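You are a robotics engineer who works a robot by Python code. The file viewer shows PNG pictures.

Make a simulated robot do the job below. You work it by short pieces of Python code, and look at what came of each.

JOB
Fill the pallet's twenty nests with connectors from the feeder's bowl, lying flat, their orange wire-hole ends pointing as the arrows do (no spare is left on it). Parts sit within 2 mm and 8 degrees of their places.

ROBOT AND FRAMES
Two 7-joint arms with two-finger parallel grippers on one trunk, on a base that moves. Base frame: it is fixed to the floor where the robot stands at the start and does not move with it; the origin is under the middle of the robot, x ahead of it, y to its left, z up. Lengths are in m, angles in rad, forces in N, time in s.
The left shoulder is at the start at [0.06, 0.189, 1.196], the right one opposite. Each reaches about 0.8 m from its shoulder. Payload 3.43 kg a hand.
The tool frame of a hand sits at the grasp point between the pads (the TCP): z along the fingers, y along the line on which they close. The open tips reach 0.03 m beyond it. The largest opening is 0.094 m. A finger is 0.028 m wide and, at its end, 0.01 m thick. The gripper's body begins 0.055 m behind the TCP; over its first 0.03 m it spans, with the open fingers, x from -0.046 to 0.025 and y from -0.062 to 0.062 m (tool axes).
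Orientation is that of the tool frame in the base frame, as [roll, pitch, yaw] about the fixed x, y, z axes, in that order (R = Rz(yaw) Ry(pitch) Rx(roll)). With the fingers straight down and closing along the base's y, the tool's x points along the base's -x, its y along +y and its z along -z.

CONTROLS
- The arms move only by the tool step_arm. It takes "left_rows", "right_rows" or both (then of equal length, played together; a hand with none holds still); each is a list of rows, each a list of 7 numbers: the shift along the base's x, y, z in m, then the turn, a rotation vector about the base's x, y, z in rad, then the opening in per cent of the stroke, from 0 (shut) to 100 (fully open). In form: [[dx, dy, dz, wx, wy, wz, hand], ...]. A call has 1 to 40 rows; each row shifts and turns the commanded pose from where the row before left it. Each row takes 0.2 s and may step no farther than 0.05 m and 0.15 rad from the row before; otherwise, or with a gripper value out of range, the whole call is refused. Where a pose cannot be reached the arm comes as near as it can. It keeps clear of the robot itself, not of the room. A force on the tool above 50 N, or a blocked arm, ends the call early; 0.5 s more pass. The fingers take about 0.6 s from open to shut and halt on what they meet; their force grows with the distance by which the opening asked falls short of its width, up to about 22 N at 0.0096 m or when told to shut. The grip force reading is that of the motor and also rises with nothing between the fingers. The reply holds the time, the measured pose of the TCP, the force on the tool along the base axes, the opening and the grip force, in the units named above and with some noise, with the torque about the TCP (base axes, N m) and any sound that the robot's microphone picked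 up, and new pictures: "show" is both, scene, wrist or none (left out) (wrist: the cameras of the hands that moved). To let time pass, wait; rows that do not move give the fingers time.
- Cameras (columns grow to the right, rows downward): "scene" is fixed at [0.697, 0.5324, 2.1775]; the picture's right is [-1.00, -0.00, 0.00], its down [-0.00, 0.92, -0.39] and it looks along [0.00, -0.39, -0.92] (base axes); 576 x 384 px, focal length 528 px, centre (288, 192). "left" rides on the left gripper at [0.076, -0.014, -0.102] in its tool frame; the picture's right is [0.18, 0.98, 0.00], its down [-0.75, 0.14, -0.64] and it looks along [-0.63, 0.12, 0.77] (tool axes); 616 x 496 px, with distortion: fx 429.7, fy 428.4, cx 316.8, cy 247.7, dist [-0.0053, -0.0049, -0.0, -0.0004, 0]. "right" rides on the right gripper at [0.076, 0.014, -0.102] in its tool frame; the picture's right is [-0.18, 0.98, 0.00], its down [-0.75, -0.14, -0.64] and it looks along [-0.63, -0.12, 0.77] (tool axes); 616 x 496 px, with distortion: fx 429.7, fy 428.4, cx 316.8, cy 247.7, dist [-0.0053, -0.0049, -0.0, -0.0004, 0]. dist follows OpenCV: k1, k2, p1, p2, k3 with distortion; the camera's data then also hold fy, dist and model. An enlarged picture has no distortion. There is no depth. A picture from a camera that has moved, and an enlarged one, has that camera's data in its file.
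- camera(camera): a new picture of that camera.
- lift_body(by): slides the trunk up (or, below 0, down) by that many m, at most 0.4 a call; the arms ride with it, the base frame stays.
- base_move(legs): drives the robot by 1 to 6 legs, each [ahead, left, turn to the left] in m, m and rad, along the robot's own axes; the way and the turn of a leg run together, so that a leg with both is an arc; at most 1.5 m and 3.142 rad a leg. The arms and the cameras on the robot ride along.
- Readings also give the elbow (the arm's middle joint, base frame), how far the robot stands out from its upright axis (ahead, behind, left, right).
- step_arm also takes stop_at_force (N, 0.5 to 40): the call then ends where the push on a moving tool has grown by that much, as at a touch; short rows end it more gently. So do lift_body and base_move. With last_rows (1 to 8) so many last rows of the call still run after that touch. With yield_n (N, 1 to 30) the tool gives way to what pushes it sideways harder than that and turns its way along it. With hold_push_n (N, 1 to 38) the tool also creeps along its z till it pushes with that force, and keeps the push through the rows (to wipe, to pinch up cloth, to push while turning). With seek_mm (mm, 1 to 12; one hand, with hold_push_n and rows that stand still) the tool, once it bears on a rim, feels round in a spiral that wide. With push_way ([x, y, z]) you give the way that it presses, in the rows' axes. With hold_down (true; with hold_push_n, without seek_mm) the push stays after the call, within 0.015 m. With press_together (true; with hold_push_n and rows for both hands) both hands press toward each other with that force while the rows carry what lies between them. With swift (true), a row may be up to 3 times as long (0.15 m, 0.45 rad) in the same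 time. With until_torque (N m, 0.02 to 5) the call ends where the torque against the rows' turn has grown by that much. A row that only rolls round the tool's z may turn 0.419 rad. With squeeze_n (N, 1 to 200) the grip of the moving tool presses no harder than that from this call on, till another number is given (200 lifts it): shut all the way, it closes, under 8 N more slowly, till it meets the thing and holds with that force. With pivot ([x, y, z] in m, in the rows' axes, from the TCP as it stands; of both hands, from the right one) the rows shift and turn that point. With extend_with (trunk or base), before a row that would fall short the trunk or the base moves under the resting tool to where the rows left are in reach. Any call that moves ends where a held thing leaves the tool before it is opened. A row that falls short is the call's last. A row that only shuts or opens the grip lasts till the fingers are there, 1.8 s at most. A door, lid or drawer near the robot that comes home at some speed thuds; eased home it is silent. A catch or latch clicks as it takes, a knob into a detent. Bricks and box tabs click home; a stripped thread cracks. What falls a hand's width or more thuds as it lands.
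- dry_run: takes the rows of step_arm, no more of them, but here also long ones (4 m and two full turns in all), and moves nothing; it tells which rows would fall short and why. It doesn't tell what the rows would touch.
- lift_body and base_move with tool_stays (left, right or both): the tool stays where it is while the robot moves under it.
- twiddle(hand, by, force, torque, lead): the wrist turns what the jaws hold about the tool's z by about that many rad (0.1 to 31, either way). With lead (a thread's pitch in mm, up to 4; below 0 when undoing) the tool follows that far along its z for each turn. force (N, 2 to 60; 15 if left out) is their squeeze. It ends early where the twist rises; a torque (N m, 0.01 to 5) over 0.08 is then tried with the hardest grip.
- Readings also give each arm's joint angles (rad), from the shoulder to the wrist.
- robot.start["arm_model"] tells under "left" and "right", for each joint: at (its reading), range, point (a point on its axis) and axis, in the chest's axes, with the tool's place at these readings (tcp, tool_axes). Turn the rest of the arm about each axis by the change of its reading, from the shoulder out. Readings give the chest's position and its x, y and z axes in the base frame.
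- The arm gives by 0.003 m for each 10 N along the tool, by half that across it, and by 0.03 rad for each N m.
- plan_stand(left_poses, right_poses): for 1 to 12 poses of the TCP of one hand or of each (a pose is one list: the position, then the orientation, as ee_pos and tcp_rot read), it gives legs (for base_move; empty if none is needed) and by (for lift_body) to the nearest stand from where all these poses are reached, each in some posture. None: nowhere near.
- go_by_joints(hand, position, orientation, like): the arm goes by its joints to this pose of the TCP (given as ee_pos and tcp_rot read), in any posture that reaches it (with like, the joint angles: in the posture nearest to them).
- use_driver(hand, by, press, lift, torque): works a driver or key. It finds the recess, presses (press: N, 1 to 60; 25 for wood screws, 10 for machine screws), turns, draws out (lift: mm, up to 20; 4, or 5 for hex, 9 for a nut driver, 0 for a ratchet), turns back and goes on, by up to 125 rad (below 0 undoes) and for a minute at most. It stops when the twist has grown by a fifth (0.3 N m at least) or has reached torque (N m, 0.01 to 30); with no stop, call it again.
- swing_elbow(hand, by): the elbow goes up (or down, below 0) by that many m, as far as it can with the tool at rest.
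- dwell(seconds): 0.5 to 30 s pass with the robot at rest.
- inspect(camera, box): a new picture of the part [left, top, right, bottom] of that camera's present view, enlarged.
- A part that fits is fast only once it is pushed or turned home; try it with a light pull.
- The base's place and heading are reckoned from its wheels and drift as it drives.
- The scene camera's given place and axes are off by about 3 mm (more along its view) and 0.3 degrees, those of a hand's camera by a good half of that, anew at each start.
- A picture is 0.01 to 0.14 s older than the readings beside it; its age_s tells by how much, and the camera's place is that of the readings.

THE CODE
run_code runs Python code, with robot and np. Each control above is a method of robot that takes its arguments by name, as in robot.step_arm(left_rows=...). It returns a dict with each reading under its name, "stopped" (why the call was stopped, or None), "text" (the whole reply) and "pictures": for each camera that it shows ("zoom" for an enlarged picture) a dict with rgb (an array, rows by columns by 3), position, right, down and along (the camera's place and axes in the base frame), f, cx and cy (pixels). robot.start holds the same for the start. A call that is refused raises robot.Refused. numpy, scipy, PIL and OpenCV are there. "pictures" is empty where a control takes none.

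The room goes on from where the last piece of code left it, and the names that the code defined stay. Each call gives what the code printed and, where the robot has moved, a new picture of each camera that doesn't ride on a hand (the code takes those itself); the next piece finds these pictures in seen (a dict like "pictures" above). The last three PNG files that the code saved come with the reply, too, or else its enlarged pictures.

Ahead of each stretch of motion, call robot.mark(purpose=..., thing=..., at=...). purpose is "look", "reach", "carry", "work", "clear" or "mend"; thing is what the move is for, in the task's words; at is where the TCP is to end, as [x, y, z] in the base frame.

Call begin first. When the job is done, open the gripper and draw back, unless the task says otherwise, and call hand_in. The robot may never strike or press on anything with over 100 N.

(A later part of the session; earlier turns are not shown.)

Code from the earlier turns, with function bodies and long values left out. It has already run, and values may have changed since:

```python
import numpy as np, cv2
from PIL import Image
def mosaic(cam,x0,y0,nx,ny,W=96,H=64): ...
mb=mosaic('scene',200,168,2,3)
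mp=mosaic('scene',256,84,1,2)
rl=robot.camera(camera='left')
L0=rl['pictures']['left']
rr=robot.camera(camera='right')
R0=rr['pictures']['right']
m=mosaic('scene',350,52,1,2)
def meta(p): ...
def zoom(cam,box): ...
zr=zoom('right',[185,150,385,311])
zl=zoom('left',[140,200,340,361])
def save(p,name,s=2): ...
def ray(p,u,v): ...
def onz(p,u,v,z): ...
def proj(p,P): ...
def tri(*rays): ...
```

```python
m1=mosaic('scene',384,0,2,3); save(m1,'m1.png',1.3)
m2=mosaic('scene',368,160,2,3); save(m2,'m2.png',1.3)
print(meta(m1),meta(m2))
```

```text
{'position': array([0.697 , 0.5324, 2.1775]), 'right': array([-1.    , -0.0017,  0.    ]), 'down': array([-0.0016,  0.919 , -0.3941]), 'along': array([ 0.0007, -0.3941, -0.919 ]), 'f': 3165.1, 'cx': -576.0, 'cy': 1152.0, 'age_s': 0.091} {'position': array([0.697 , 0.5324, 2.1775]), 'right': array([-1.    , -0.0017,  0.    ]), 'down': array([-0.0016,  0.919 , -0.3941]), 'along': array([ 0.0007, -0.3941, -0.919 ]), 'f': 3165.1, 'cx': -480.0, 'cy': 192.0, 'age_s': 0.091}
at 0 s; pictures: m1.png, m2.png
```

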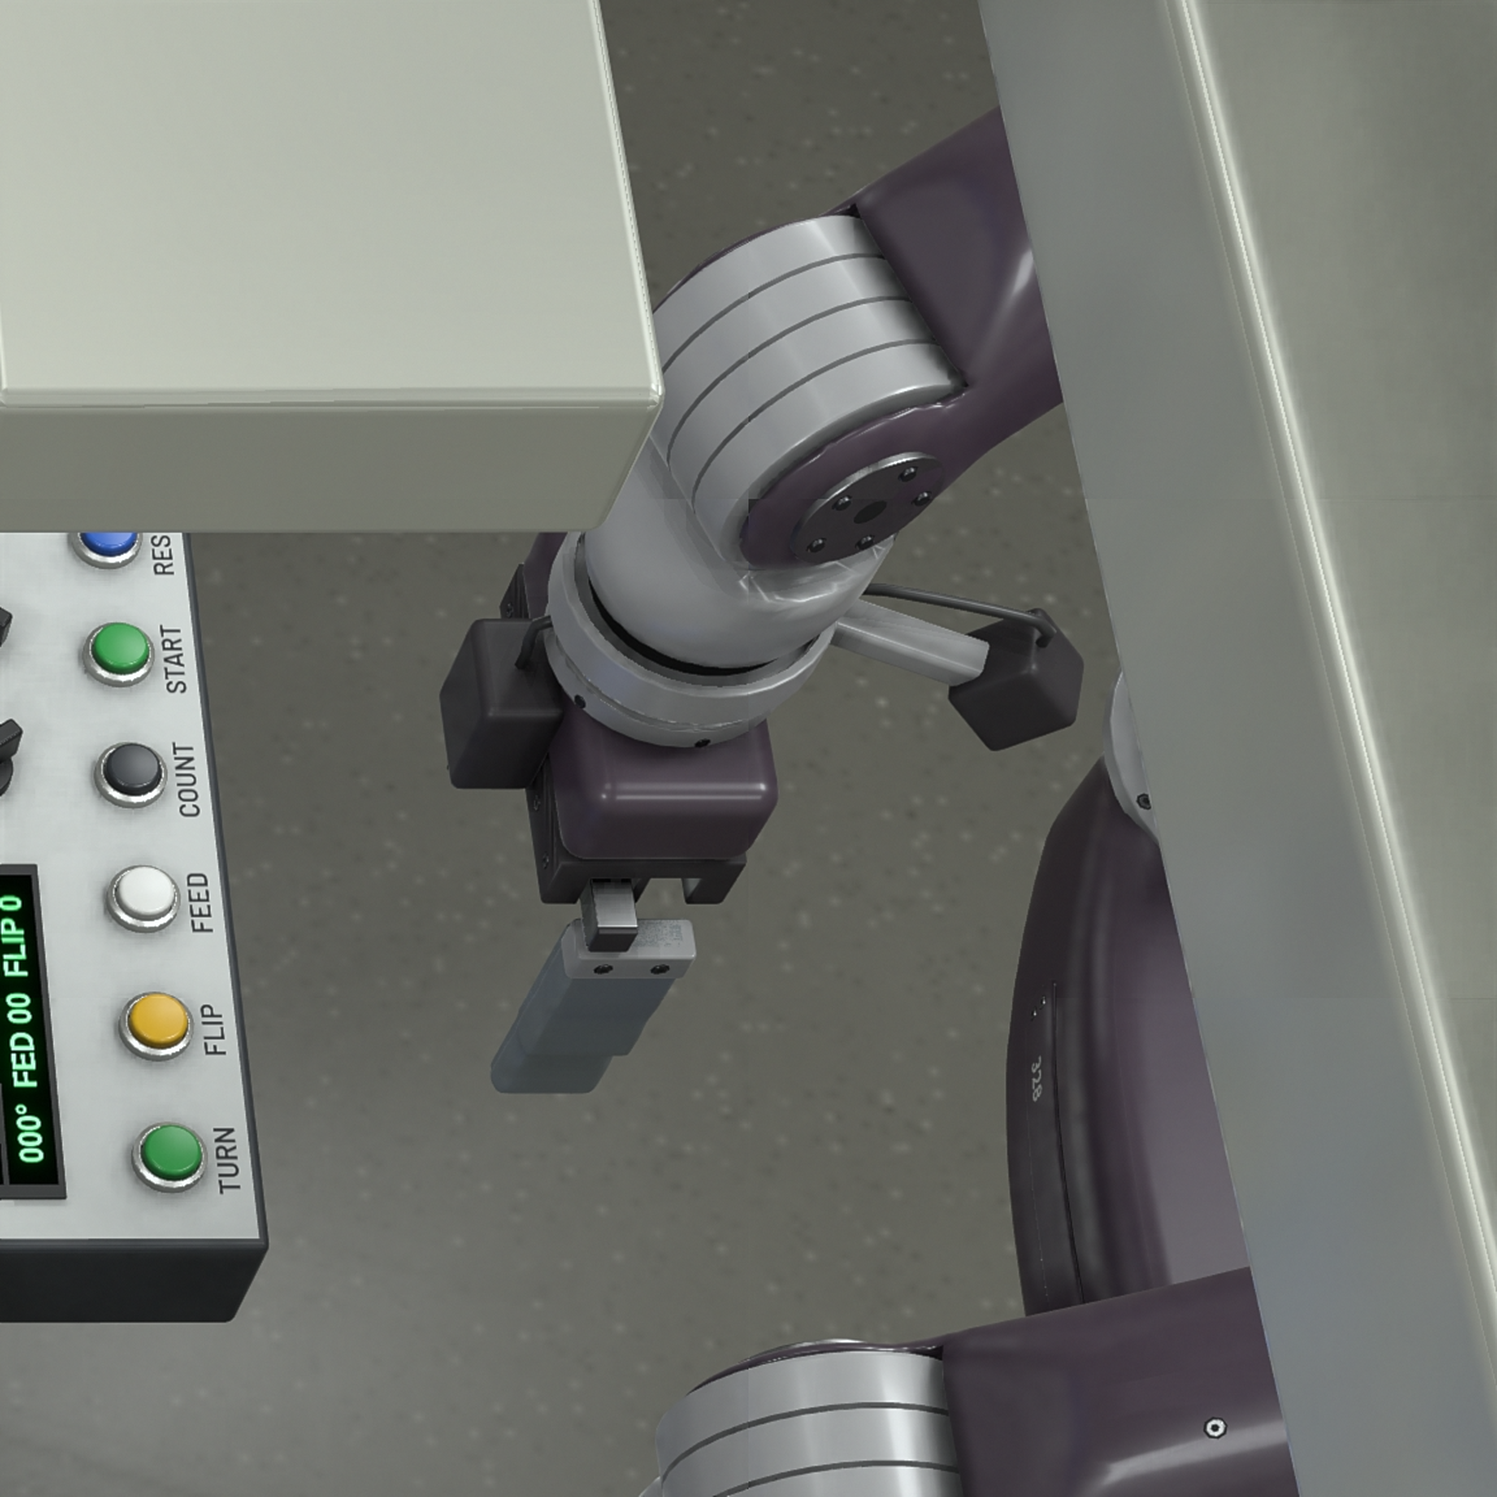

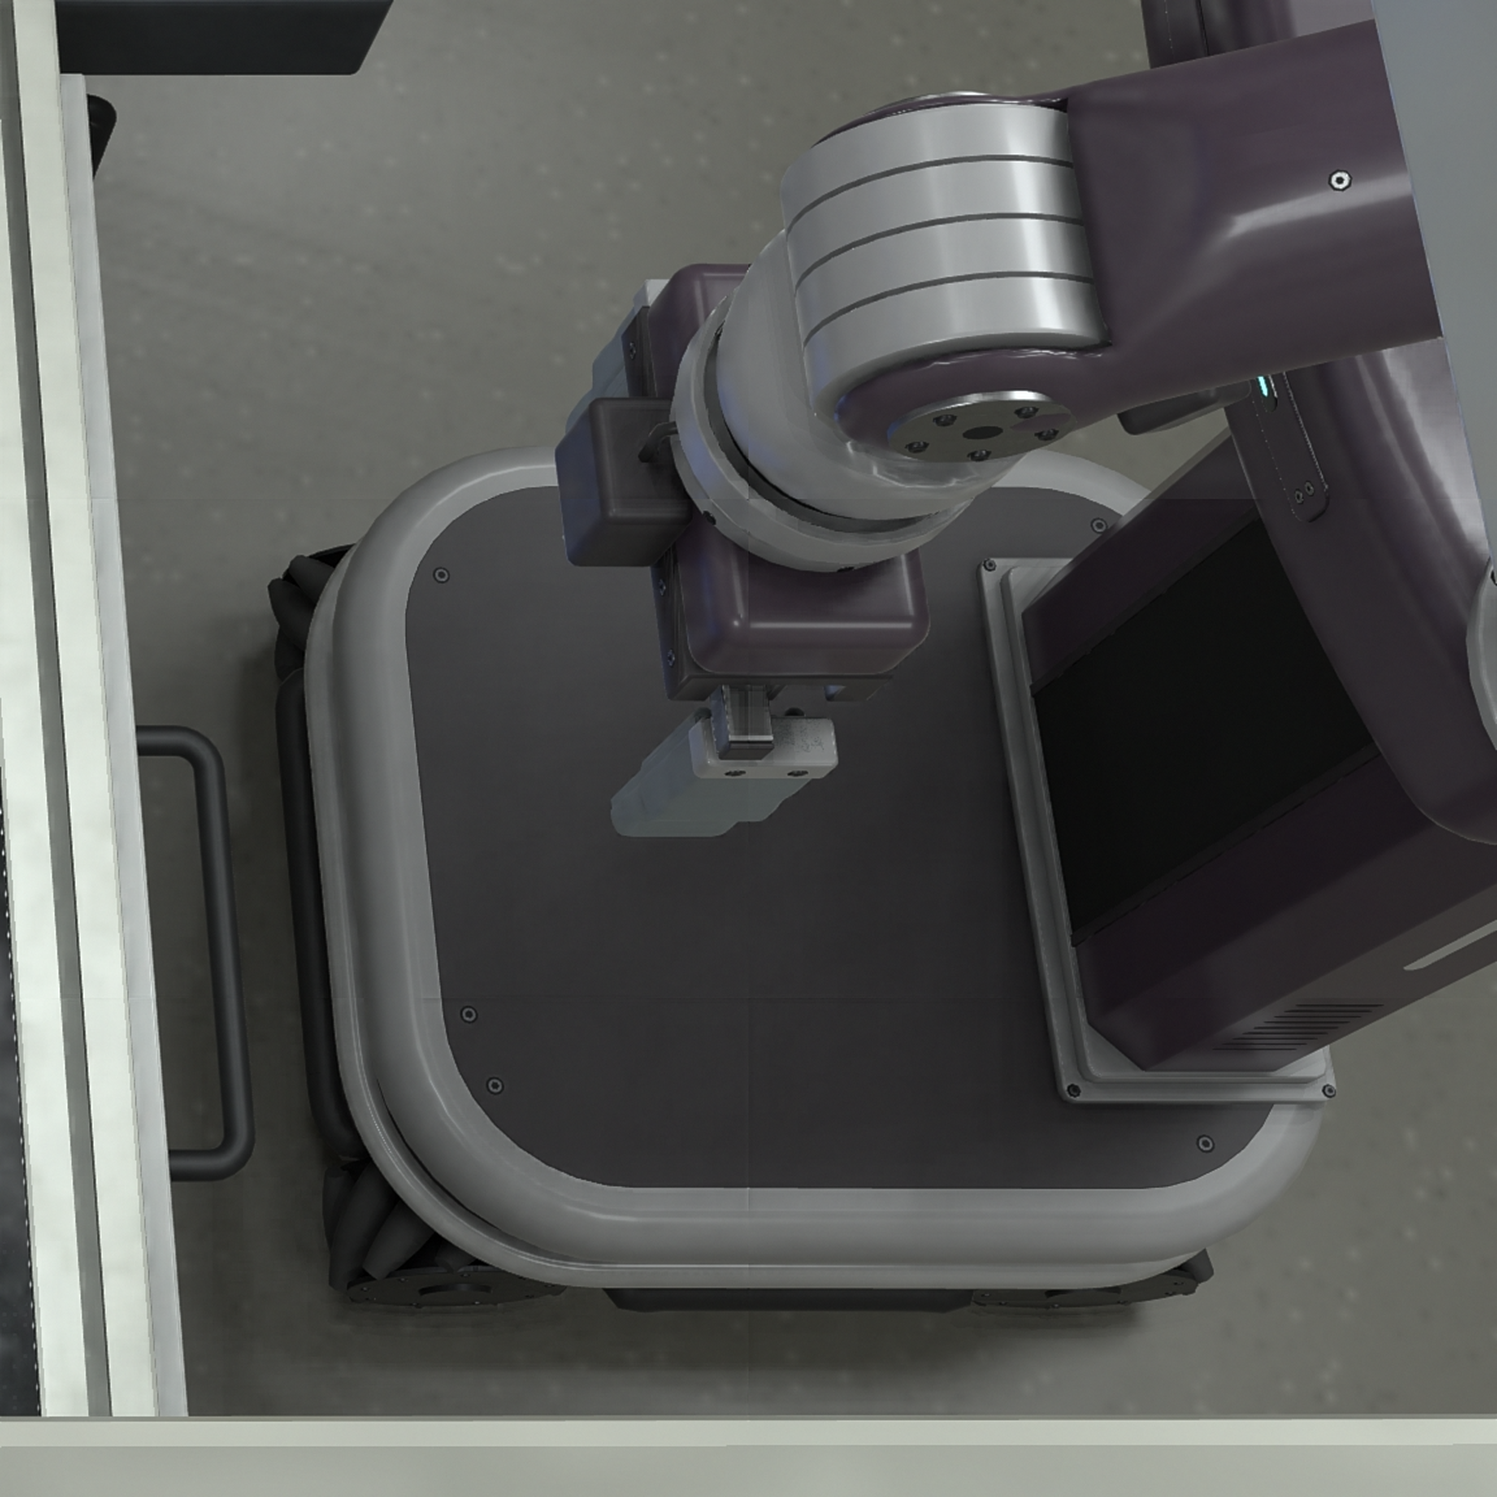

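```python
def rayd(p,u,v):
    # raw hand pictures (small distortion)
    K=np.array([[p['f'],0,p['cx']],[0,p['fy'],p['cy']],[0,0,1]])
    x,y=cv2.undistortPoints(np.array([[[u,v]]],float),K,p['dist']).ravel()
    d=p['along']+p['right']*x+p['down']*y
    return p['position'],d/np.linalg.norm(d)
def plane(r,ax,val):
    o,d=r; return o+d*(val-o[ax])/d[ax]
# table front beam edges: scene
for u,v in [(0,700),(38,1410),(85,1410),(110,1410),(157,1410),(187,1410)]:
    print('beam',u,[onz(m2,u/1.3,v/1.3,z) for z in (0.765,0.8)])
# left cam
for u,v in [(445,160),(445,130),(445,112),(445,92),(445,70),(445,45),(1066,268),(1097,213),(1075,165),(1075,150)]:
    print('L',u,v,[plane(rayd(L0,u/2,v/2),2,z) for z in (0.73,0.765,0.8)])
print('handle',tri(rayd(L0,697/2,55/2),ray(m2,120/1.3,1166/1.3)), tri(rayd(L0,705/2,3/2),ray(m2,238/1.3,1160/1.3)))
print('handle2',tri(rayd(L0,445/2,3/2),rayd(R0,925/2,43/2)))
print('panel btn',tri(rayd(R0,374/2,17/2),ray(m1,171/1.3,1153/1.3)),tri(rayd(R0,97/2,78/2),ray(m1,131/1.3,769/1.3)))
print('panel corner',[onz(m1,268/1.3,1243/1.3,z) for z in (0.72,0.75,0.78)])
for nm,(u,v) in dict(A=(980,0),A2=(1298,1497),B=(1185,0)).items():
    print(nm,[plane(ray(m1,u/1.3,v/1.3),0,x) for x in (0.43,0.46,0.49)])
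for v in (1416,1445): print('leftbeam',[plane(ray(m2,0,v/1.3),1,y) for y in (0.44,0.46,0.48)])
for nm,(u,v) in dict(front=(277,690),front2=(310,1140),wheel=(325,1210),side=(800,1310),side2=(800,1287),back=(1320,1150),fr=(305,680)).items():
    print(nm,[onz(m2,u/1.3,v/1.3,z) for z in (0.08,0.15,0.25)])
```

```text
beam 0 [array([0.4751, 0.1011, 0.765 ]), array([0.4806, 0.1118, 0.8   ])]
beam 38 [array([0.4767, 0.347 , 0.765 ]), array([0.4822, 0.3516, 0.8   ])]
beam 85 [array([0.4611, 0.347 , 0.765 ]), array([0.4669, 0.3516, 0.8   ])]
beam 110 [array([0.4527, 0.347 , 0.765 ]), array([0.4588, 0.3516, 0.8   ])]
beam 157 [array([0.4371, 0.347 , 0.765 ]), array([0.4435, 0.3515, 0.8   ])]
beam 187 [array([0.4271, 0.3469, 0.765 ]), array([0.4338, 0.3515, 0.8   ])]
L 445 160 [array([0.49  , 0.0926, 0.73  ]), array([0.4771, 0.0979, 0.765 ]), array([0.4643, 0.1032, 0.8   ])]
L 445 130 [array([0.4719, 0.0918, 0.73  ]), array([0.4602, 0.0971, 0.765 ]), array([0.4485, 0.1025, 0.8   ])]
L 445 112 [array([0.4614, 0.0913, 0.73  ]), array([0.4504, 0.0967, 0.765 ]), array([0.4393, 0.1021, 0.8   ])]
L 445 92 [array([0.45  , 0.0908, 0.73  ]), array([0.4397, 0.0962, 0.765 ]), array([0.4294, 0.1016, 0.8   ])]
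L 445 70 [array([0.4379, 0.0902, 0.73  ]), array([0.4284, 0.0957, 0.765 ]), array([0.4189, 0.1011, 0.8   ])]
L 445 45 [array([0.4245, 0.0896, 0.73  ]), array([0.4159, 0.0951, 0.765 ]), array([0.4072, 0.1006, 0.8   ])]
L 1066 268 [array([0.4851, 0.5072, 0.73  ]), array([0.4725, 0.4857, 0.765 ]), array([0.4599, 0.4642, 0.8   ])]
L 1097 213 [array([0.4462, 0.508 , 0.73  ]), array([0.4361, 0.4865, 0.765 ]), array([0.4261, 0.4649, 0.8   ])]
L 1075 165 [array([0.4205, 0.4785, 0.73  ]), array([0.4121, 0.4588, 0.765 ]), array([0.4037, 0.4392, 0.8   ])]
L 1075 150 [array([0.412 , 0.4739, 0.73  ]), array([0.4042, 0.4545, 0.765 ]), array([0.3963, 0.4352, 0.8   ])]
handle (array([0.4216, 0.2424, 0.6401]), [np.float64(0.35), np.float64(0.35)]) (array([0.3846, 0.2412, 0.6619]), [np.float64(4.25), np.float64(4.25)])
handle2 (array([0.4192, 0.0792, 0.6755]), [np.float64(4.86), np.float64(4.86)])
panel btn (array([ 0.3351, -0.2416,  0.7307]), [np.float64(4.26), np.float64(4.26)]) (array([ 0.3358, -0.4149,  0.7364]), [np.float64(1.49), np.float64(1.49)])
panel corner [array([ 0.2957, -0.203 ,  0.72  ]), array([ 0.304 , -0.1879,  0.75  ]), array([ 0.3122, -0.1727,  0.78  ])]
A [array([0.43  , 0.0675, 1.6831]), array([0.46  , 0.1198, 1.7387]), array([0.49  , 0.172 , 1.7942])]
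A2 [array([0.43  , 0.32  , 1.6836]), array([0.46  , 0.3439, 1.7391]), array([0.49  , 0.3678, 1.7946])]
B [array([0.43  , 0.1169, 1.7357]), array([0.46  , 0.1636, 1.7853]), array([0.49  , 0.2103, 1.835 ])]
leftbeam [array([0.5925, 0.44  , 1.4659]), array([0.6151, 0.46  , 1.62  ]), array([0.6377, 0.48  , 1.774 ])]
leftbeam [array([0.5872, 0.44  , 1.4277]), array([0.6109, 0.46  , 1.59  ]), array([0.6347, 0.48  , 1.7523])]
front [array([ 0.2203, -0.1138,  0.08  ]), array([ 0.2362, -0.0922,  0.15  ]), array([ 0.2589, -0.0614,  0.25  ])]
front2 [array([0.2236, 0.1238, 0.08  ]), array([0.2394, 0.1375, 0.15  ]), array([0.262, 0.157, 0.25 ])]
wheel [array([0.2192, 0.159 , 0.08  ]), array([0.2351, 0.1714, 0.15  ]), array([0.2579, 0.1892, 0.25  ])]
side [array([-0.0137,  0.208 ,  0.08  ]), array([0.01  , 0.2188, 0.15  ]), array([0.0439, 0.2343, 0.25  ])]
side2 [array([-0.0152,  0.1967,  0.08  ]), array([0.0086, 0.2079, 0.15  ]), array([0.0425, 0.2239, 0.25  ])]
back [array([-0.2881,  0.128 ,  0.08  ]), array([-0.2552,  0.1415,  0.15  ]), array([-0.2082,  0.1608,  0.25  ])]
fr [array([ 0.205 , -0.1193,  0.08  ]), array([ 0.2214, -0.0976,  0.15  ]), array([ 0.2449, -0.0665,  0.25  ])]
at 0 s; pictures: none, as the robot has not moved
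```

```python
a=zoom('scene',[384,256,576,384]); b=zoom('scene',[340,0,576,157]); c=zoom('scene',[0,256,192,384]); d=zoom('scene',[150,170,290,330])
save(np.vstack([np.hstack([a['rgb'],b['rgb']]),np.hstack([c['rgb'],d['rgb']])]),'a.png',1.5)
a=zoom('left',[416,0,616,161]);b=zoom('right',[0,0,300,242])
save(np.hstack([a['rgb'][:496],b['rgb'][:496]]),'b.png',1.4)
```

```text
at 0 s; pictures: a.png, b.png
```

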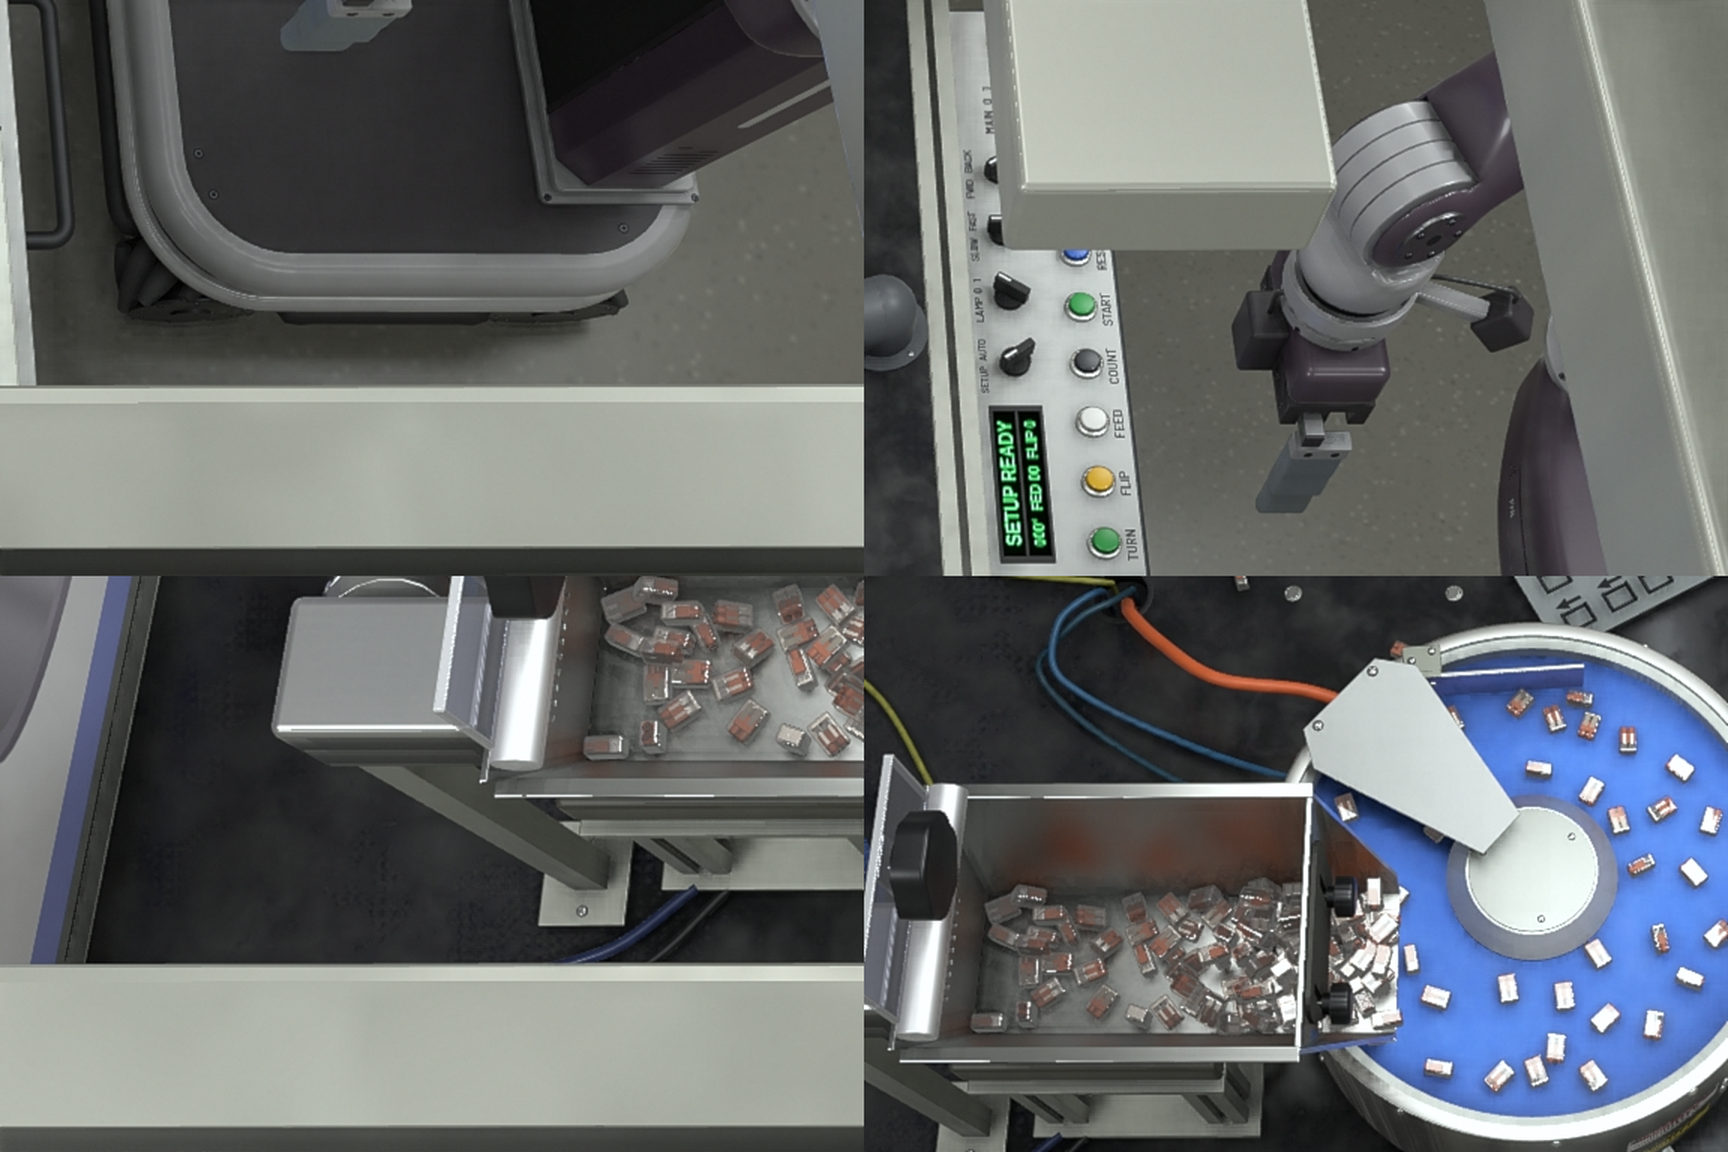

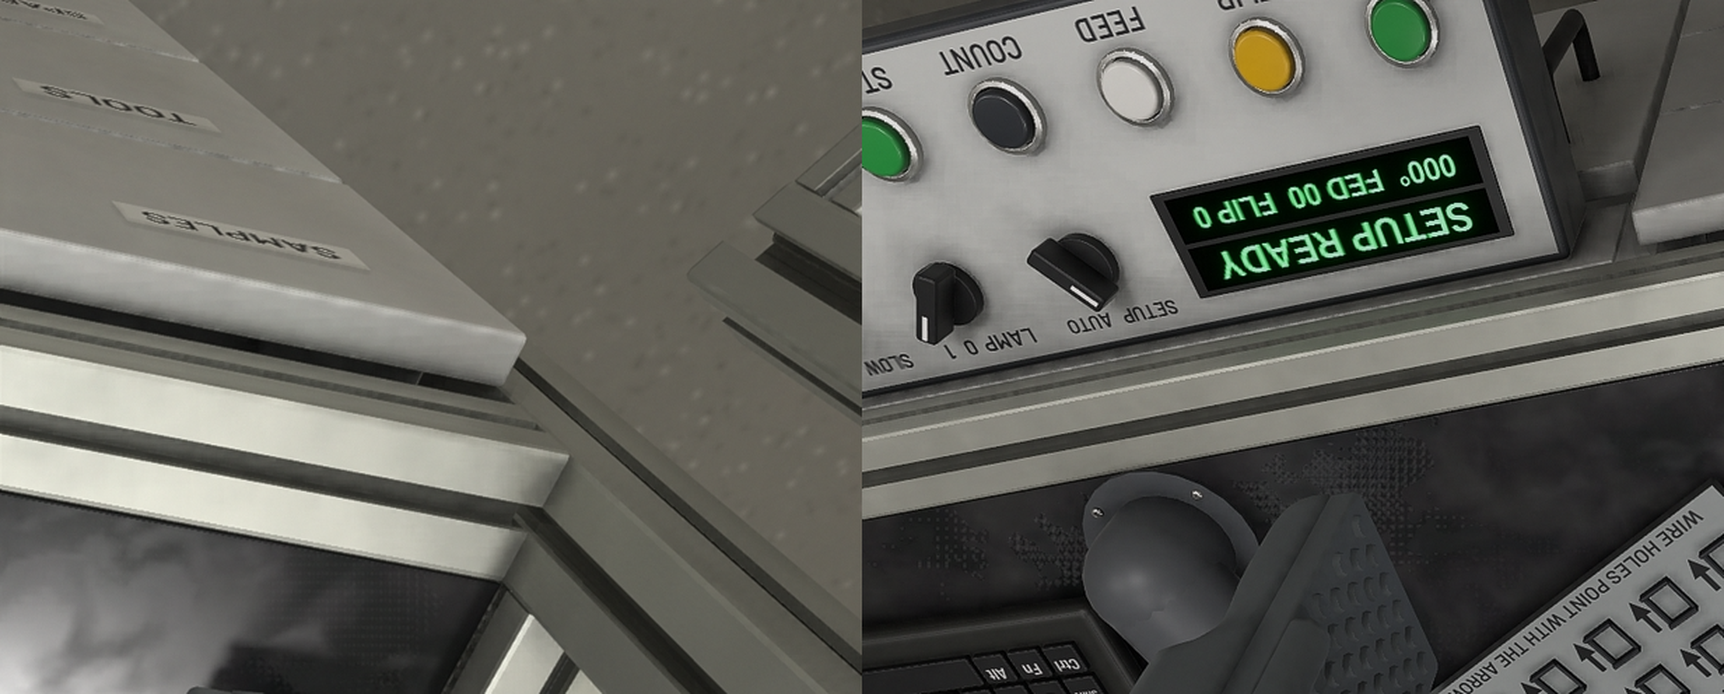

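```python
f1=zoom('left',[60,90,260,290]); f2=zoom('left',[410,145,610,345])
print(meta(f1),f1['rgb'].shape,meta(f2))
def gam(a,g=0.6): return (255*(a/255.)**g).astype(np.uint8)
save(gam(np.hstack([f1['rgb'],f2['rgb']])),'a.png',1.5)
n1=zoom('right',[262,175,322,223]); print(meta(n1))
save(gam(n1['rgb']),'b.png',2)
p1=zoom('left',[190,250,290,330]); save(p1,'c.png',2); print(meta(p1))
```

```text
{'position': array([0.2905, 0.1745, 1.2721]), 'right': array([-0.1837,  0.983 , -0.0004]), 'down': array([0.7544, 0.1412, 0.641 ]), 'along': array([ 0.6302,  0.1174, -0.7675]), 'f': 1068.9, 'cx': 698.8, 'cy': 394.5, 'age_s': 0.03} (500, 616, 3) {'position': array([0.2905, 0.1745, 1.2721]), 'right': array([-0.1837,  0.983 , -0.0004]), 'down': array([0.7544, 0.1412, 0.641 ]), 'along': array([ 0.6302,  0.1174, -0.7675]), 'f': 1067.1, 'cx': -173.7, 'cy': 256.9, 'age_s': 0.03}
{'position': array([ 0.2623, -0.0802,  1.2822]), 'right': array([ 0.1858,  0.9826, -0.0003]), 'down': array([ 0.7531, -0.1421,  0.6424]), 'along': array([ 0.6311, -0.1196, -0.7665]), 'f': 4410.1, 'cx': 562.7, 'cy': 751.2, 'age_s': 0.025}
{'position': array([0.2905, 0.1745, 1.2721]), 'right': array([-0.1837,  0.983 , -0.0004]), 'down': array([0.7544, 0.1412, 0.641 ]), 'along': array([ 0.6302,  0.1174, -0.7675]), 'f': 2647.5, 'cx': 781.2, 'cy': -11.5, 'age_s': 0.03}
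at 0 s; pictures: a.png, b.png, c.png
```

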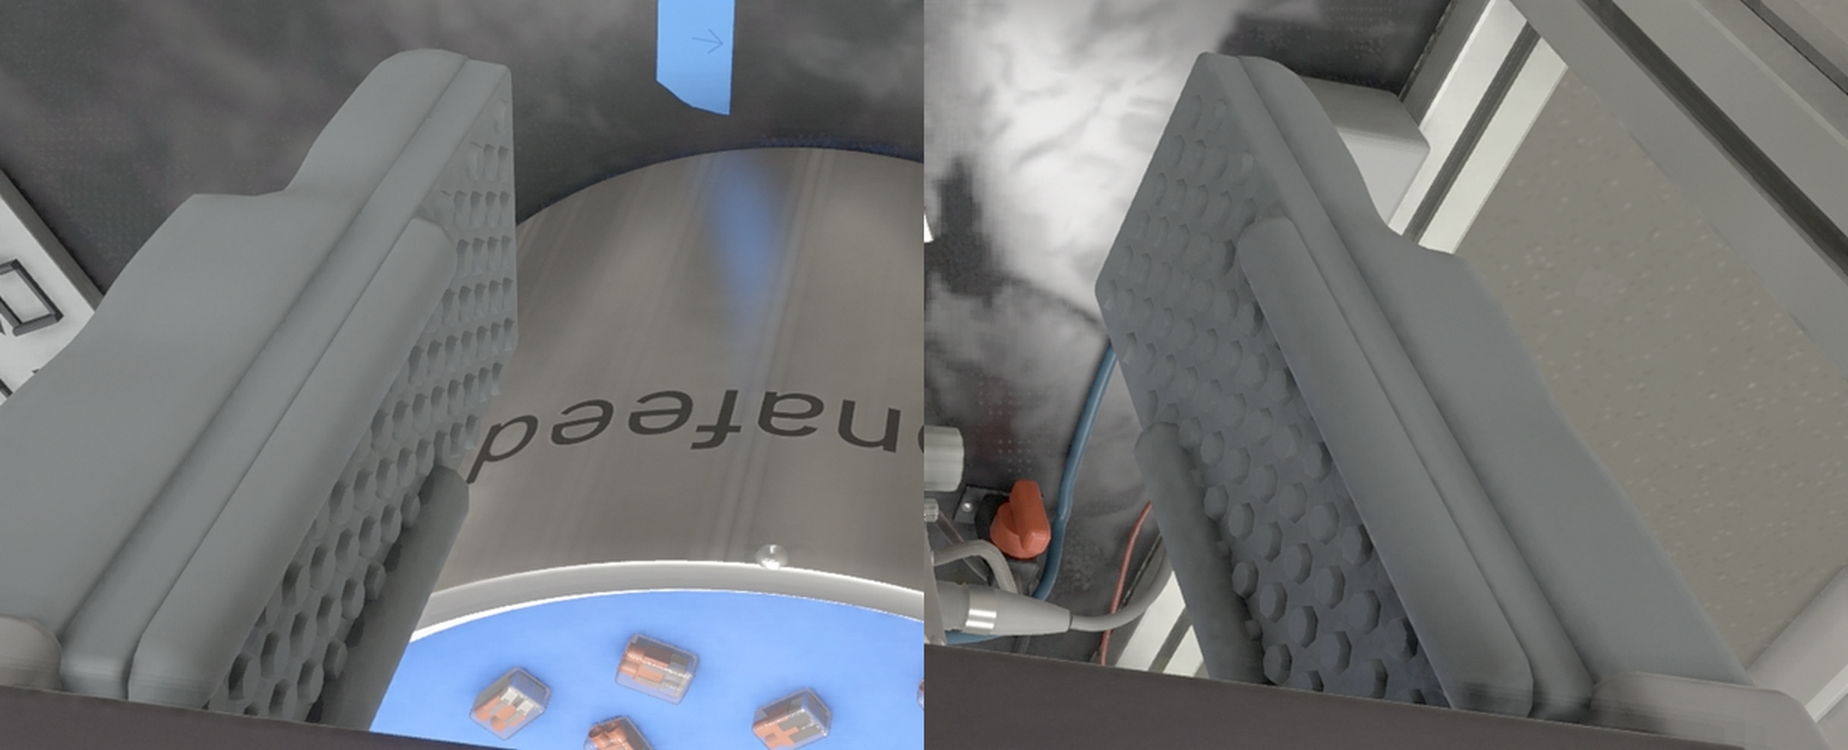

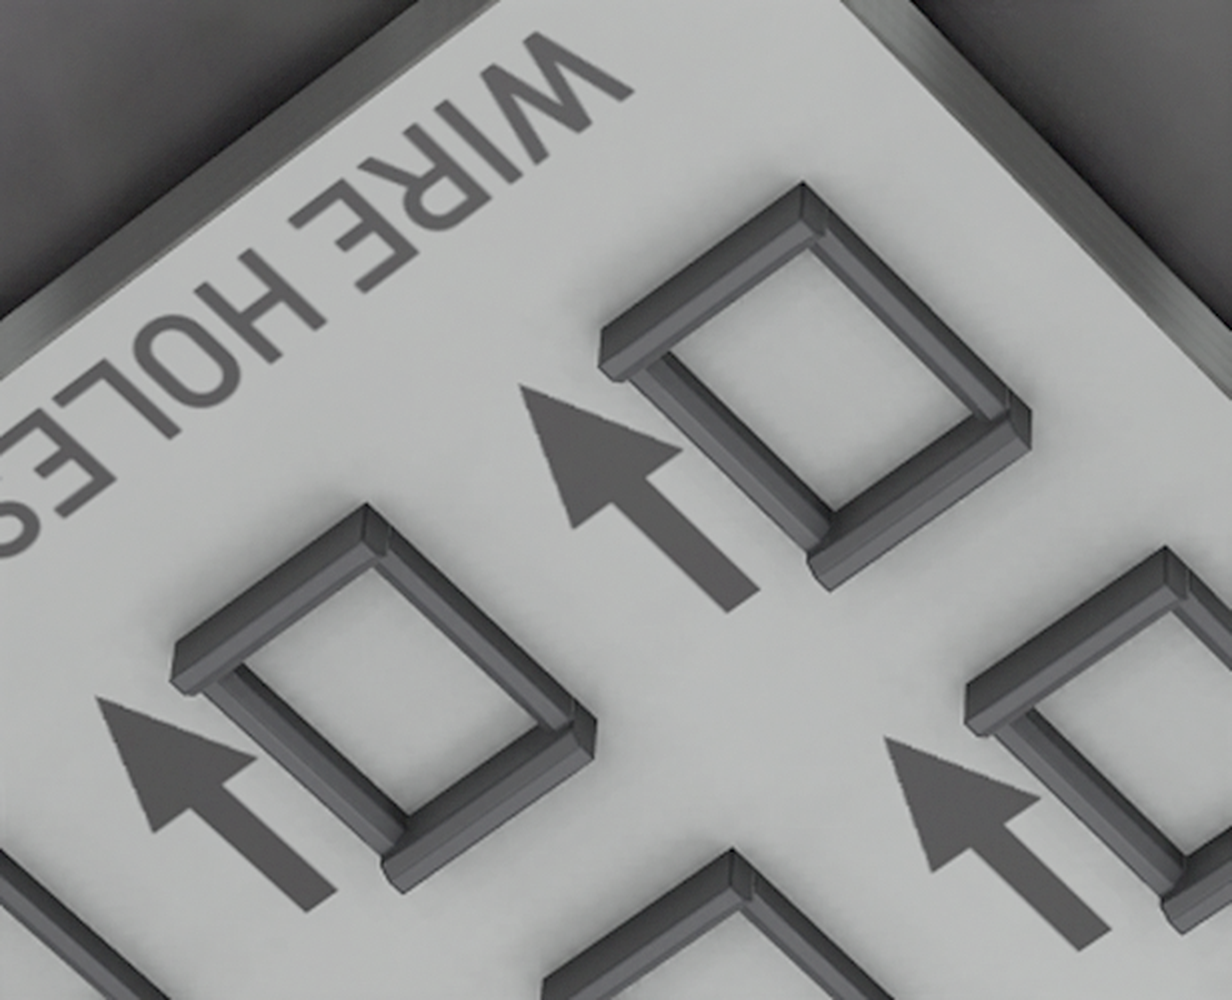

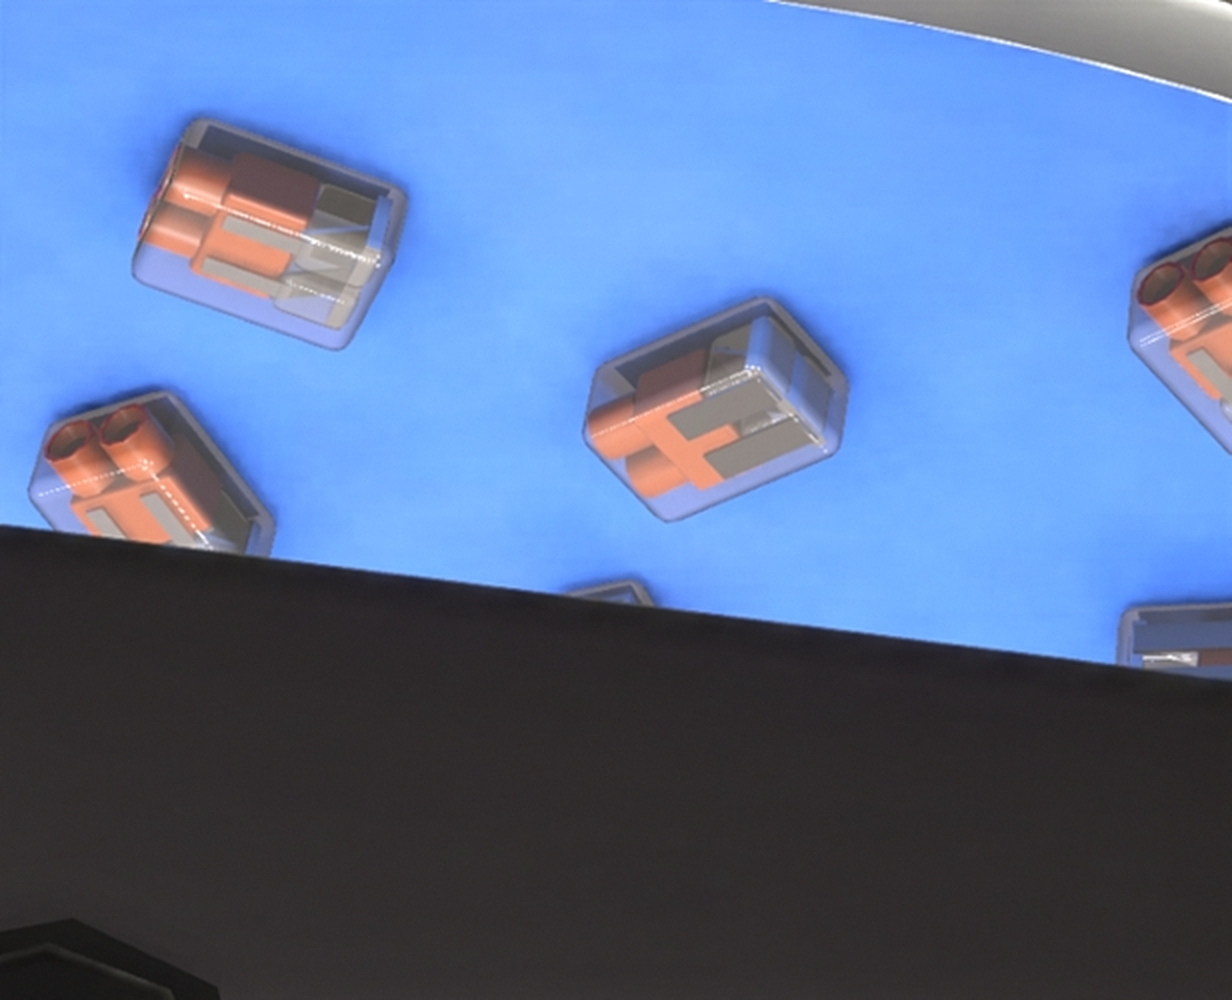

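```python
from scipy.spatial.transform import Rotation as Rot
from scipy.optimize import least_squares
ZP=0.775
pts={k:onz(n1,u/2,v/2,ZP) for k,(u,v) in dict(o_near=(803,182),o_left=(601,329),o_right=(1031,408),i_far=(836,513),i_l=(668,353),i_r=(975,415)).items()}
ex=(pts['o_right']-pts['o_near']);print('outer L',np.linalg.norm(ex),np.degrees(np.arctan2(ex[1],ex[0])),'W',np.linalg.norm(pts['o_left']-pts['o_near']))
ex/=np.linalg.norm(ex);ey=np.array([-ex[1],ex[0],0])
for k,v in pts.items(): print(k,(v-pts['o_near'])@ex*1000,(v-pts['o_near'])@ey*1000)
for h in (0.002,0.003,0.0035,0.004):
    print(h,[(round((onz(n1,u/2,v/2,ZP+h)-pts['o_near'])@ex*1000,2),round((onz(n1,u/2,v/2,ZP+h)-pts['o_near'])@ey*1000,2)) for u,v in [(1031,448),(599,362),(830,590),(803,220)]])
def rectify(p,c,ang,z,w,h,res):
    ex=np.array([np.cos(ang),np.sin(ang),0]);ey=np.array([-ex[1],ex[0],0])
    a,b=np.meshgrid((np.arange(w)+.5-w/2)*res,-(np.arange(h)+.5-h/2)*res)
    P=np.array([c[0],c[1],z])+a[...,None]*ex+b[...,None]*ey
    uv=proj(p,P).astype(np.float32)-0.5
    return cv2.remap(p['rgb'],uv[...,0],uv[...,1],cv2.INTER_CUBIC)
c4=[onz(zr,u/2,v/2,ZP) for u,v in [(683,111),(61,593),(531,950),(1142,580)]]
print(np.array(c4),[np.linalg.norm(c4[i]-c4[i-1]) for i in range(4)],[np.degrees(np.arctan2(*(c4[i]-c4[i-1])[1::-1])) for i in range(4)])
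c3=[onz(mp,u/2,v/2,ZP) for u,v in [(1064,978),(638,336),(47,622)]]
print(np.array(c3),[np.linalg.norm(c3[i]-c3[i-1]) for i in range(3)],[np.degrees(np.arctan2(*(c3[i]-c3[i-1])[1::-1])) for i in range(3)])
cc=np.mean(c4,0)
A=rectify(zr,cc,np.radians(28.5),ZP,900,1100,0.0002);B=rectify(mp,(c3[0]+c3[2])/2,np.radians(28.5),ZP,900,1100,0.0002)
save(np.hstack([A,B]),'a.png',1)
# fingers in tool frame
def toolT(rd,h='left'):
    return np.array(rd[h+'_ee_pos']),Rot.from_euler('xyz',rd[h+'_tcp_rot']).as_matrix()
p0,Rr=toolT(robot.start)
print('cam in tool',Rr.T@(L0['position']-p0),Rr.T@L0['right'],Rr.T@L0['down'],Rr.T@L0['along'])
```

```text
outer L 0.023328394800179408 29.556117428139995 W 0.0180470559139651
o_near 0.0 0.0
o_left -0.20715172587372815 -18.045866987325667
o_right 23.328394800179403 -1.1032083892088663e-15
i_far 21.143719944748867 -15.750072092196632
i_l 4.128193149766023 -15.874176534105933
i_r 21.294671075161524 -3.2726695331031155
0.002 [(np.float64(24.79), np.float64(-1.24)), (np.float64(0.76), np.float64(-18.99)), (np.float64(24.65), np.float64(-19.33)), (np.float64(1.32), np.float64(-1.09))]
0.003 [(np.float64(24.3), np.float64(-0.8)), (np.float64(0.31), np.float64(-18.52)), (np.float64(24.16), np.float64(-18.86)), (np.float64(0.87), np.float64(-0.66))]
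0.0035 [(np.float64(24.06), np.float64(-0.59)), (np.float64(0.09), np.float64(-18.29)), (np.float64(23.91), np.float64(-18.63)), (np.float64(0.65), np.float64(-0.45))]
0.004 [(np.float64(23.81), np.float64(-0.37)), (np.float64(-0.13), np.float64(-18.05)), (np.float64(23.67), np.float64(-18.39)), (np.float64(0.43), np.float64(-0.23))]
[[ 0.5374 -0.1607  0.775 ]
 [ 0.6409 -0.3422  0.775 ]
 [ 0.7888 -0.26    0.775 ]
 [ 0.6866 -0.0772  0.775 ]] [np.float64(0.17097058616470467), np.float64(0.2088957490761768), np.float64(0.16919751039920483), np.float64(0.2094162089922126)] [np.float64(-150.78428944628638), np.float64(-60.31386412341217), np.float64(29.03708409903106), np.float64(119.19962715610421)]
[[ 0.5307 -0.1546  0.775 ]
 [ 0.633  -0.3385  0.775 ]
 [ 0.7835 -0.2541  0.775 ]] [np.float64(0.27175341906483097), np.float64(0.21047716750784978), np.float64(0.172500019051667)] [np.float64(158.50595572768515), np.float64(-60.896535726083464), np.float64(29.266774938917163)]
cam in tool [ 0.077  -0.0146 -0.104 ] [0.1843 0.9829 0.001 ] [-0.7543  0.142  -0.6409] [-0.6301  0.1173  0.7676]
at 0 s; pictures: a.png
```

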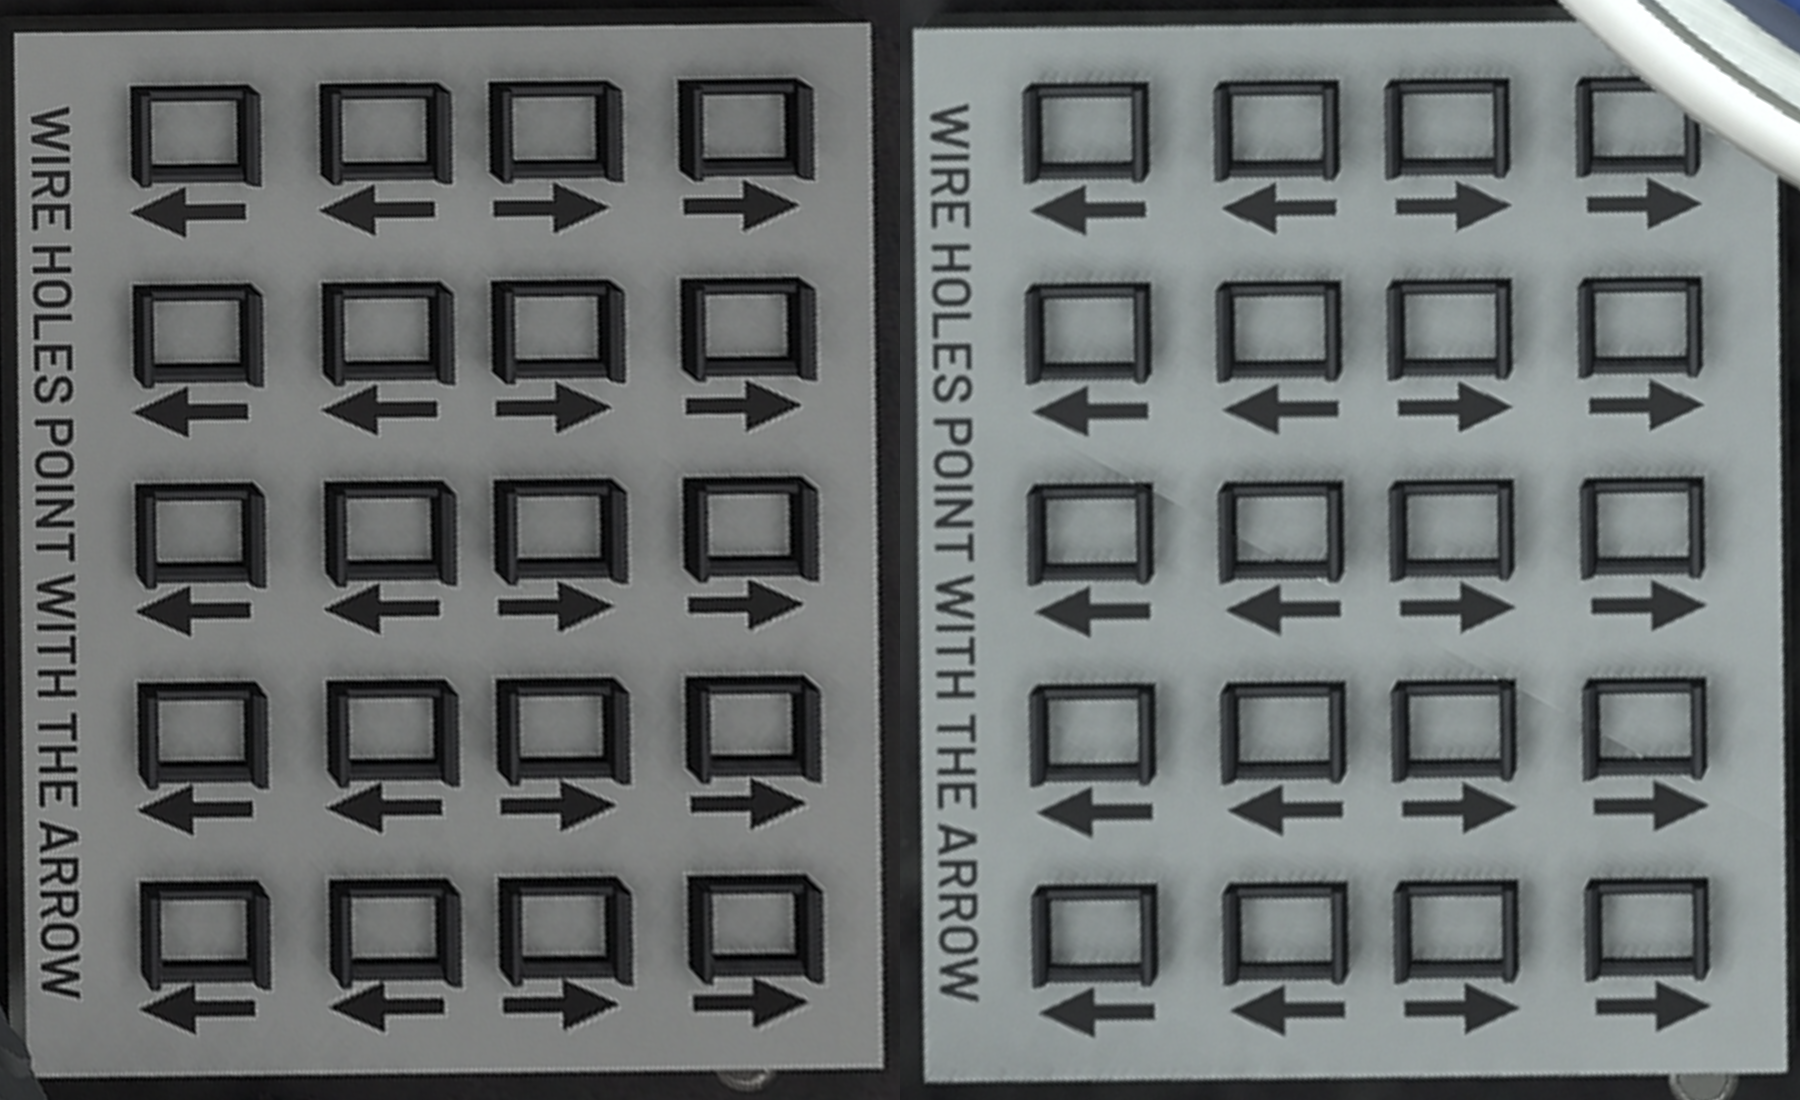

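```python
from scipy.spatial import ConvexHull
from scipy.ndimage import map_coordinates, gaussian_filter
# (u,v in 1728 picture, orange-end direction in the picture (du,dv), flat?)
raw={1:(740,337,-.5,.8,1),2:(826,374,-.3,-1,1),3:(912,393,-.3,1,1),4:(1009,428,0,-1,1),5:(1140,497,-.8,-.6,1),6:(920,555,-.5,.85,1),7:(986,628,-.25,-1,1),
8:(1095,600,.85,-.5,1),9:(1217,630,.25,-1,1),10:(1173,759,-.6,-.8,1),11:(1236,912,.7,-.7,1),12:(935,962,-.55,-.85,1),13:(710,1049,-.15,-1,1),14:(850,1067,-.1,-1,1),
15:(529,1071,-1,-.25,1),16:(953,1123,.75,-.65,1),17:(1075,1140,-.15,1,1),18:(830,1197,-.1,1,1),19:(781,1256,-.35,-.95,1),20:(687,1269,-.6,.8,1),21:(923,1267,-.55,-.85,1),
31:(889,324,-1,-.1,0),32:(787,500,-1,-.1,0),33:(1043,741,-.9,.4,0),34:(1090,924,.25,1,0),35:(1165,1023,.95,.35,0),36:(537,1247,-1,-.1,0),37:(468,975,-.15,-1,0)}
ZB=0.961
_s=np.array([[np.cos(a)*np.cos(b),np.sin(a)*np.cos(b),np.sin(b)] for a in np.linspace(0,2*np.pi,16,endpoint=False) for b in np.linspace(-np.pi/2,np.pi/2,9)])
_c=np.array([[i,j,k] for i in(-1,1) for j in(-1,1) for k in(-1,1)],float)
def boxpts(c,R,dims,r=0.001):
    q=(_c*(np.array(dims)/2-r))[:,None,:]+r*_s[None]
    return np.asarray(c)+q.reshape(-1,3)@R.T
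def Rz(a): return np.array([[np.cos(a),-np.sin(a),0],[np.sin(a),np.cos(a),0],[0,0,1]])
def sil(p,c,R,dims,r=0.001):
    uv=proj(p,boxpts(c,R,dims,r)); return uv[ConvexHull(uv).vertices]
def samples(poly,n=120):
    e=np.roll(poly,-1,0)-poly; l=np.linalg.norm(e,axis=1); s=np.r_[0,np.cumsum(l)]
    t=(np.arange(n)+.5)/n*s[-1]; i=np.searchsorted(s,t)-1
    P=poly[i]+e[i]*((t-s[i])/l[i])[:,None]; N=np.stack([e[i,1],-e[i,0]],1)/l[i][:,None]
    return P,N
def supp(p,c,R,dims,N,r=0.001):
    return (proj(p,boxpts(c,R,dims,r))@N.T).max(0)
img=mb['rgb'].astype(float)
blue=(img[...,2]-img[...,0])/(img[...,2]+20)
def edgepts(F,P,N,w,sign=1):
    t=np.arange(-w,w+.01,0.25)
    Q=P[:,None]+t[None,:,None]*N[:,None]
    v=map_coordinates(F,[Q[...,1]-.5,Q[...,0]-.5],order=1,mode='nearest')
    g=np.gradient(v,axis=1)*sign
    k=g.argmax(1); return P+t[k][:,None]*N,g.max(1)
Fb=gaussian_filter(blue,0.7)
def fit_scene(k,dims,free=False):
    u,v,du,dv,flat=raw[k]
    c=onz(mb,u/1.5,v/1.5,ZB+0.005); d=onz(mb,u/1.5+du,v/1.5+dv,ZB+0.005)-c
    x=np.array([c[0]*1000,c[1]*1000,np.arctan2(d[1],d[0])]+list(np.array(dims)*1000))
    def pose(x):
        D=(x[3:] if flat else x[[3,5,4]])/1000
        return np.array([x[0]/1000,x[1]/1000,ZB+D[2]/2]),Rz(x[2]),D
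    for w in (4,3,2):
        P,N=samples(sil(mb,*pose(x)));E,g=edgepts(Fb,P,N,w)
        h=(E*N).sum(1)
        if free: x=least_squares(lambda y:np.r_[supp(mb,*pose(y),N)-h,(y[5]-dims[2]*1000)*.5],x,loss='soft_l1',f_scale=.5).x
        else: x[:3]=least_squares(lambda y:supp(mb,*pose(np.r_[y,x[3:]]),N)-h,x[:3],loss='soft_l1',f_scale=.5).x
    return x,sil(mb,*pose(x))
vis=cv2.resize(mb['rgb'],None,fx=2,fy=2,interpolation=cv2.INTER_CUBIC)
for k in raw:
    x,s=fit_scene(k,(0.017,0.012,0.0095),True); print(k,x[:2].round(1),round(np.degrees(x[2]),1),x[3:].round(1))
    cv2.polylines(vis,[((s*2-.5)*16).astype(np.int32)],True,(0,255,0),1,cv2.LINE_AA,4)
    cv2.putText(vis,str(k),tuple((s.max(0)*2).astype(int)),0,.8,(255,255,0),2)
save(vis[300:1850,500:1900],'a.png',1.1)
```

```text
1 [712.1  49. ] 60.1 [17.  12.   9.5]
2 [688.8  61. ] -74.4 [16.8 11.6  9.2]
3 [664.1  65.7] 73.3 [16.5 10.6  9.5]
4 [638.7  75.6] -90.9 [17.  12.   9.5]
5 [603.5  96.2] -42.6 [17.3 11.1  8.5]
6 [663.3 112.2] 60.5 [17.  12.   9.5]
7 [645.8 132.8] -77.4 [17.  12.   9.5]
8 [616.3 125.8] -149.9 [17.2 10.1  8.7]
9 [584.  133.2] -105.2 [17.  12.   9.5]
10 [596.9 169.9] -55.6 [17.3 11.2  9.3]
11 [581.6 211.1] -135.3 [17.  11.9  9.4]
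12 [660.8 224.4] -59.1 [17.6 11.2  8.5]
13 [718.8 247.3] -81.2 [16.9 10.9  9.3]
14 [682.4 252.1] -88.5 [17.3 11.3  9.3]
15 [765.2 253.4] -20.9 [17.2 10.8  9.3]
16 [655.8 266.8] -138.3 [17.3 11.2  9.9]
17 [624.9 270.4] 80.3 [17.  12.   9.5]
18 [688.  285.4] 89.3 [15.7 10.6  9.6]
19 [700.4 300.5] -74.0 [17.4 11.8  9.4]
20 [723.4 304. ] 56.5 [16.9 10.7  9.2]
21 [664.2 303.1] -62.4 [17.4 11.5  8.9]
31 [671.2  47.5] -11.1 [17.6 14.1  5.8]
32 [699.1  97.1] -6.0 [17.  11.9  9.4]
33 [631.1 164.2] 24.7 [17.  12.   9.5]
34 [619.8 213.8] 102.5 [17.  12.   9.5]
35 [601.  240.4] 159.4 [17.  11.9  9.5]
36 [762.2 298.1] -5.6 [17.  12.   9.5]
37 [781.7 227.6] -80.0 [17.  12.   9.5]
at 0 s; pictures: a.png
```

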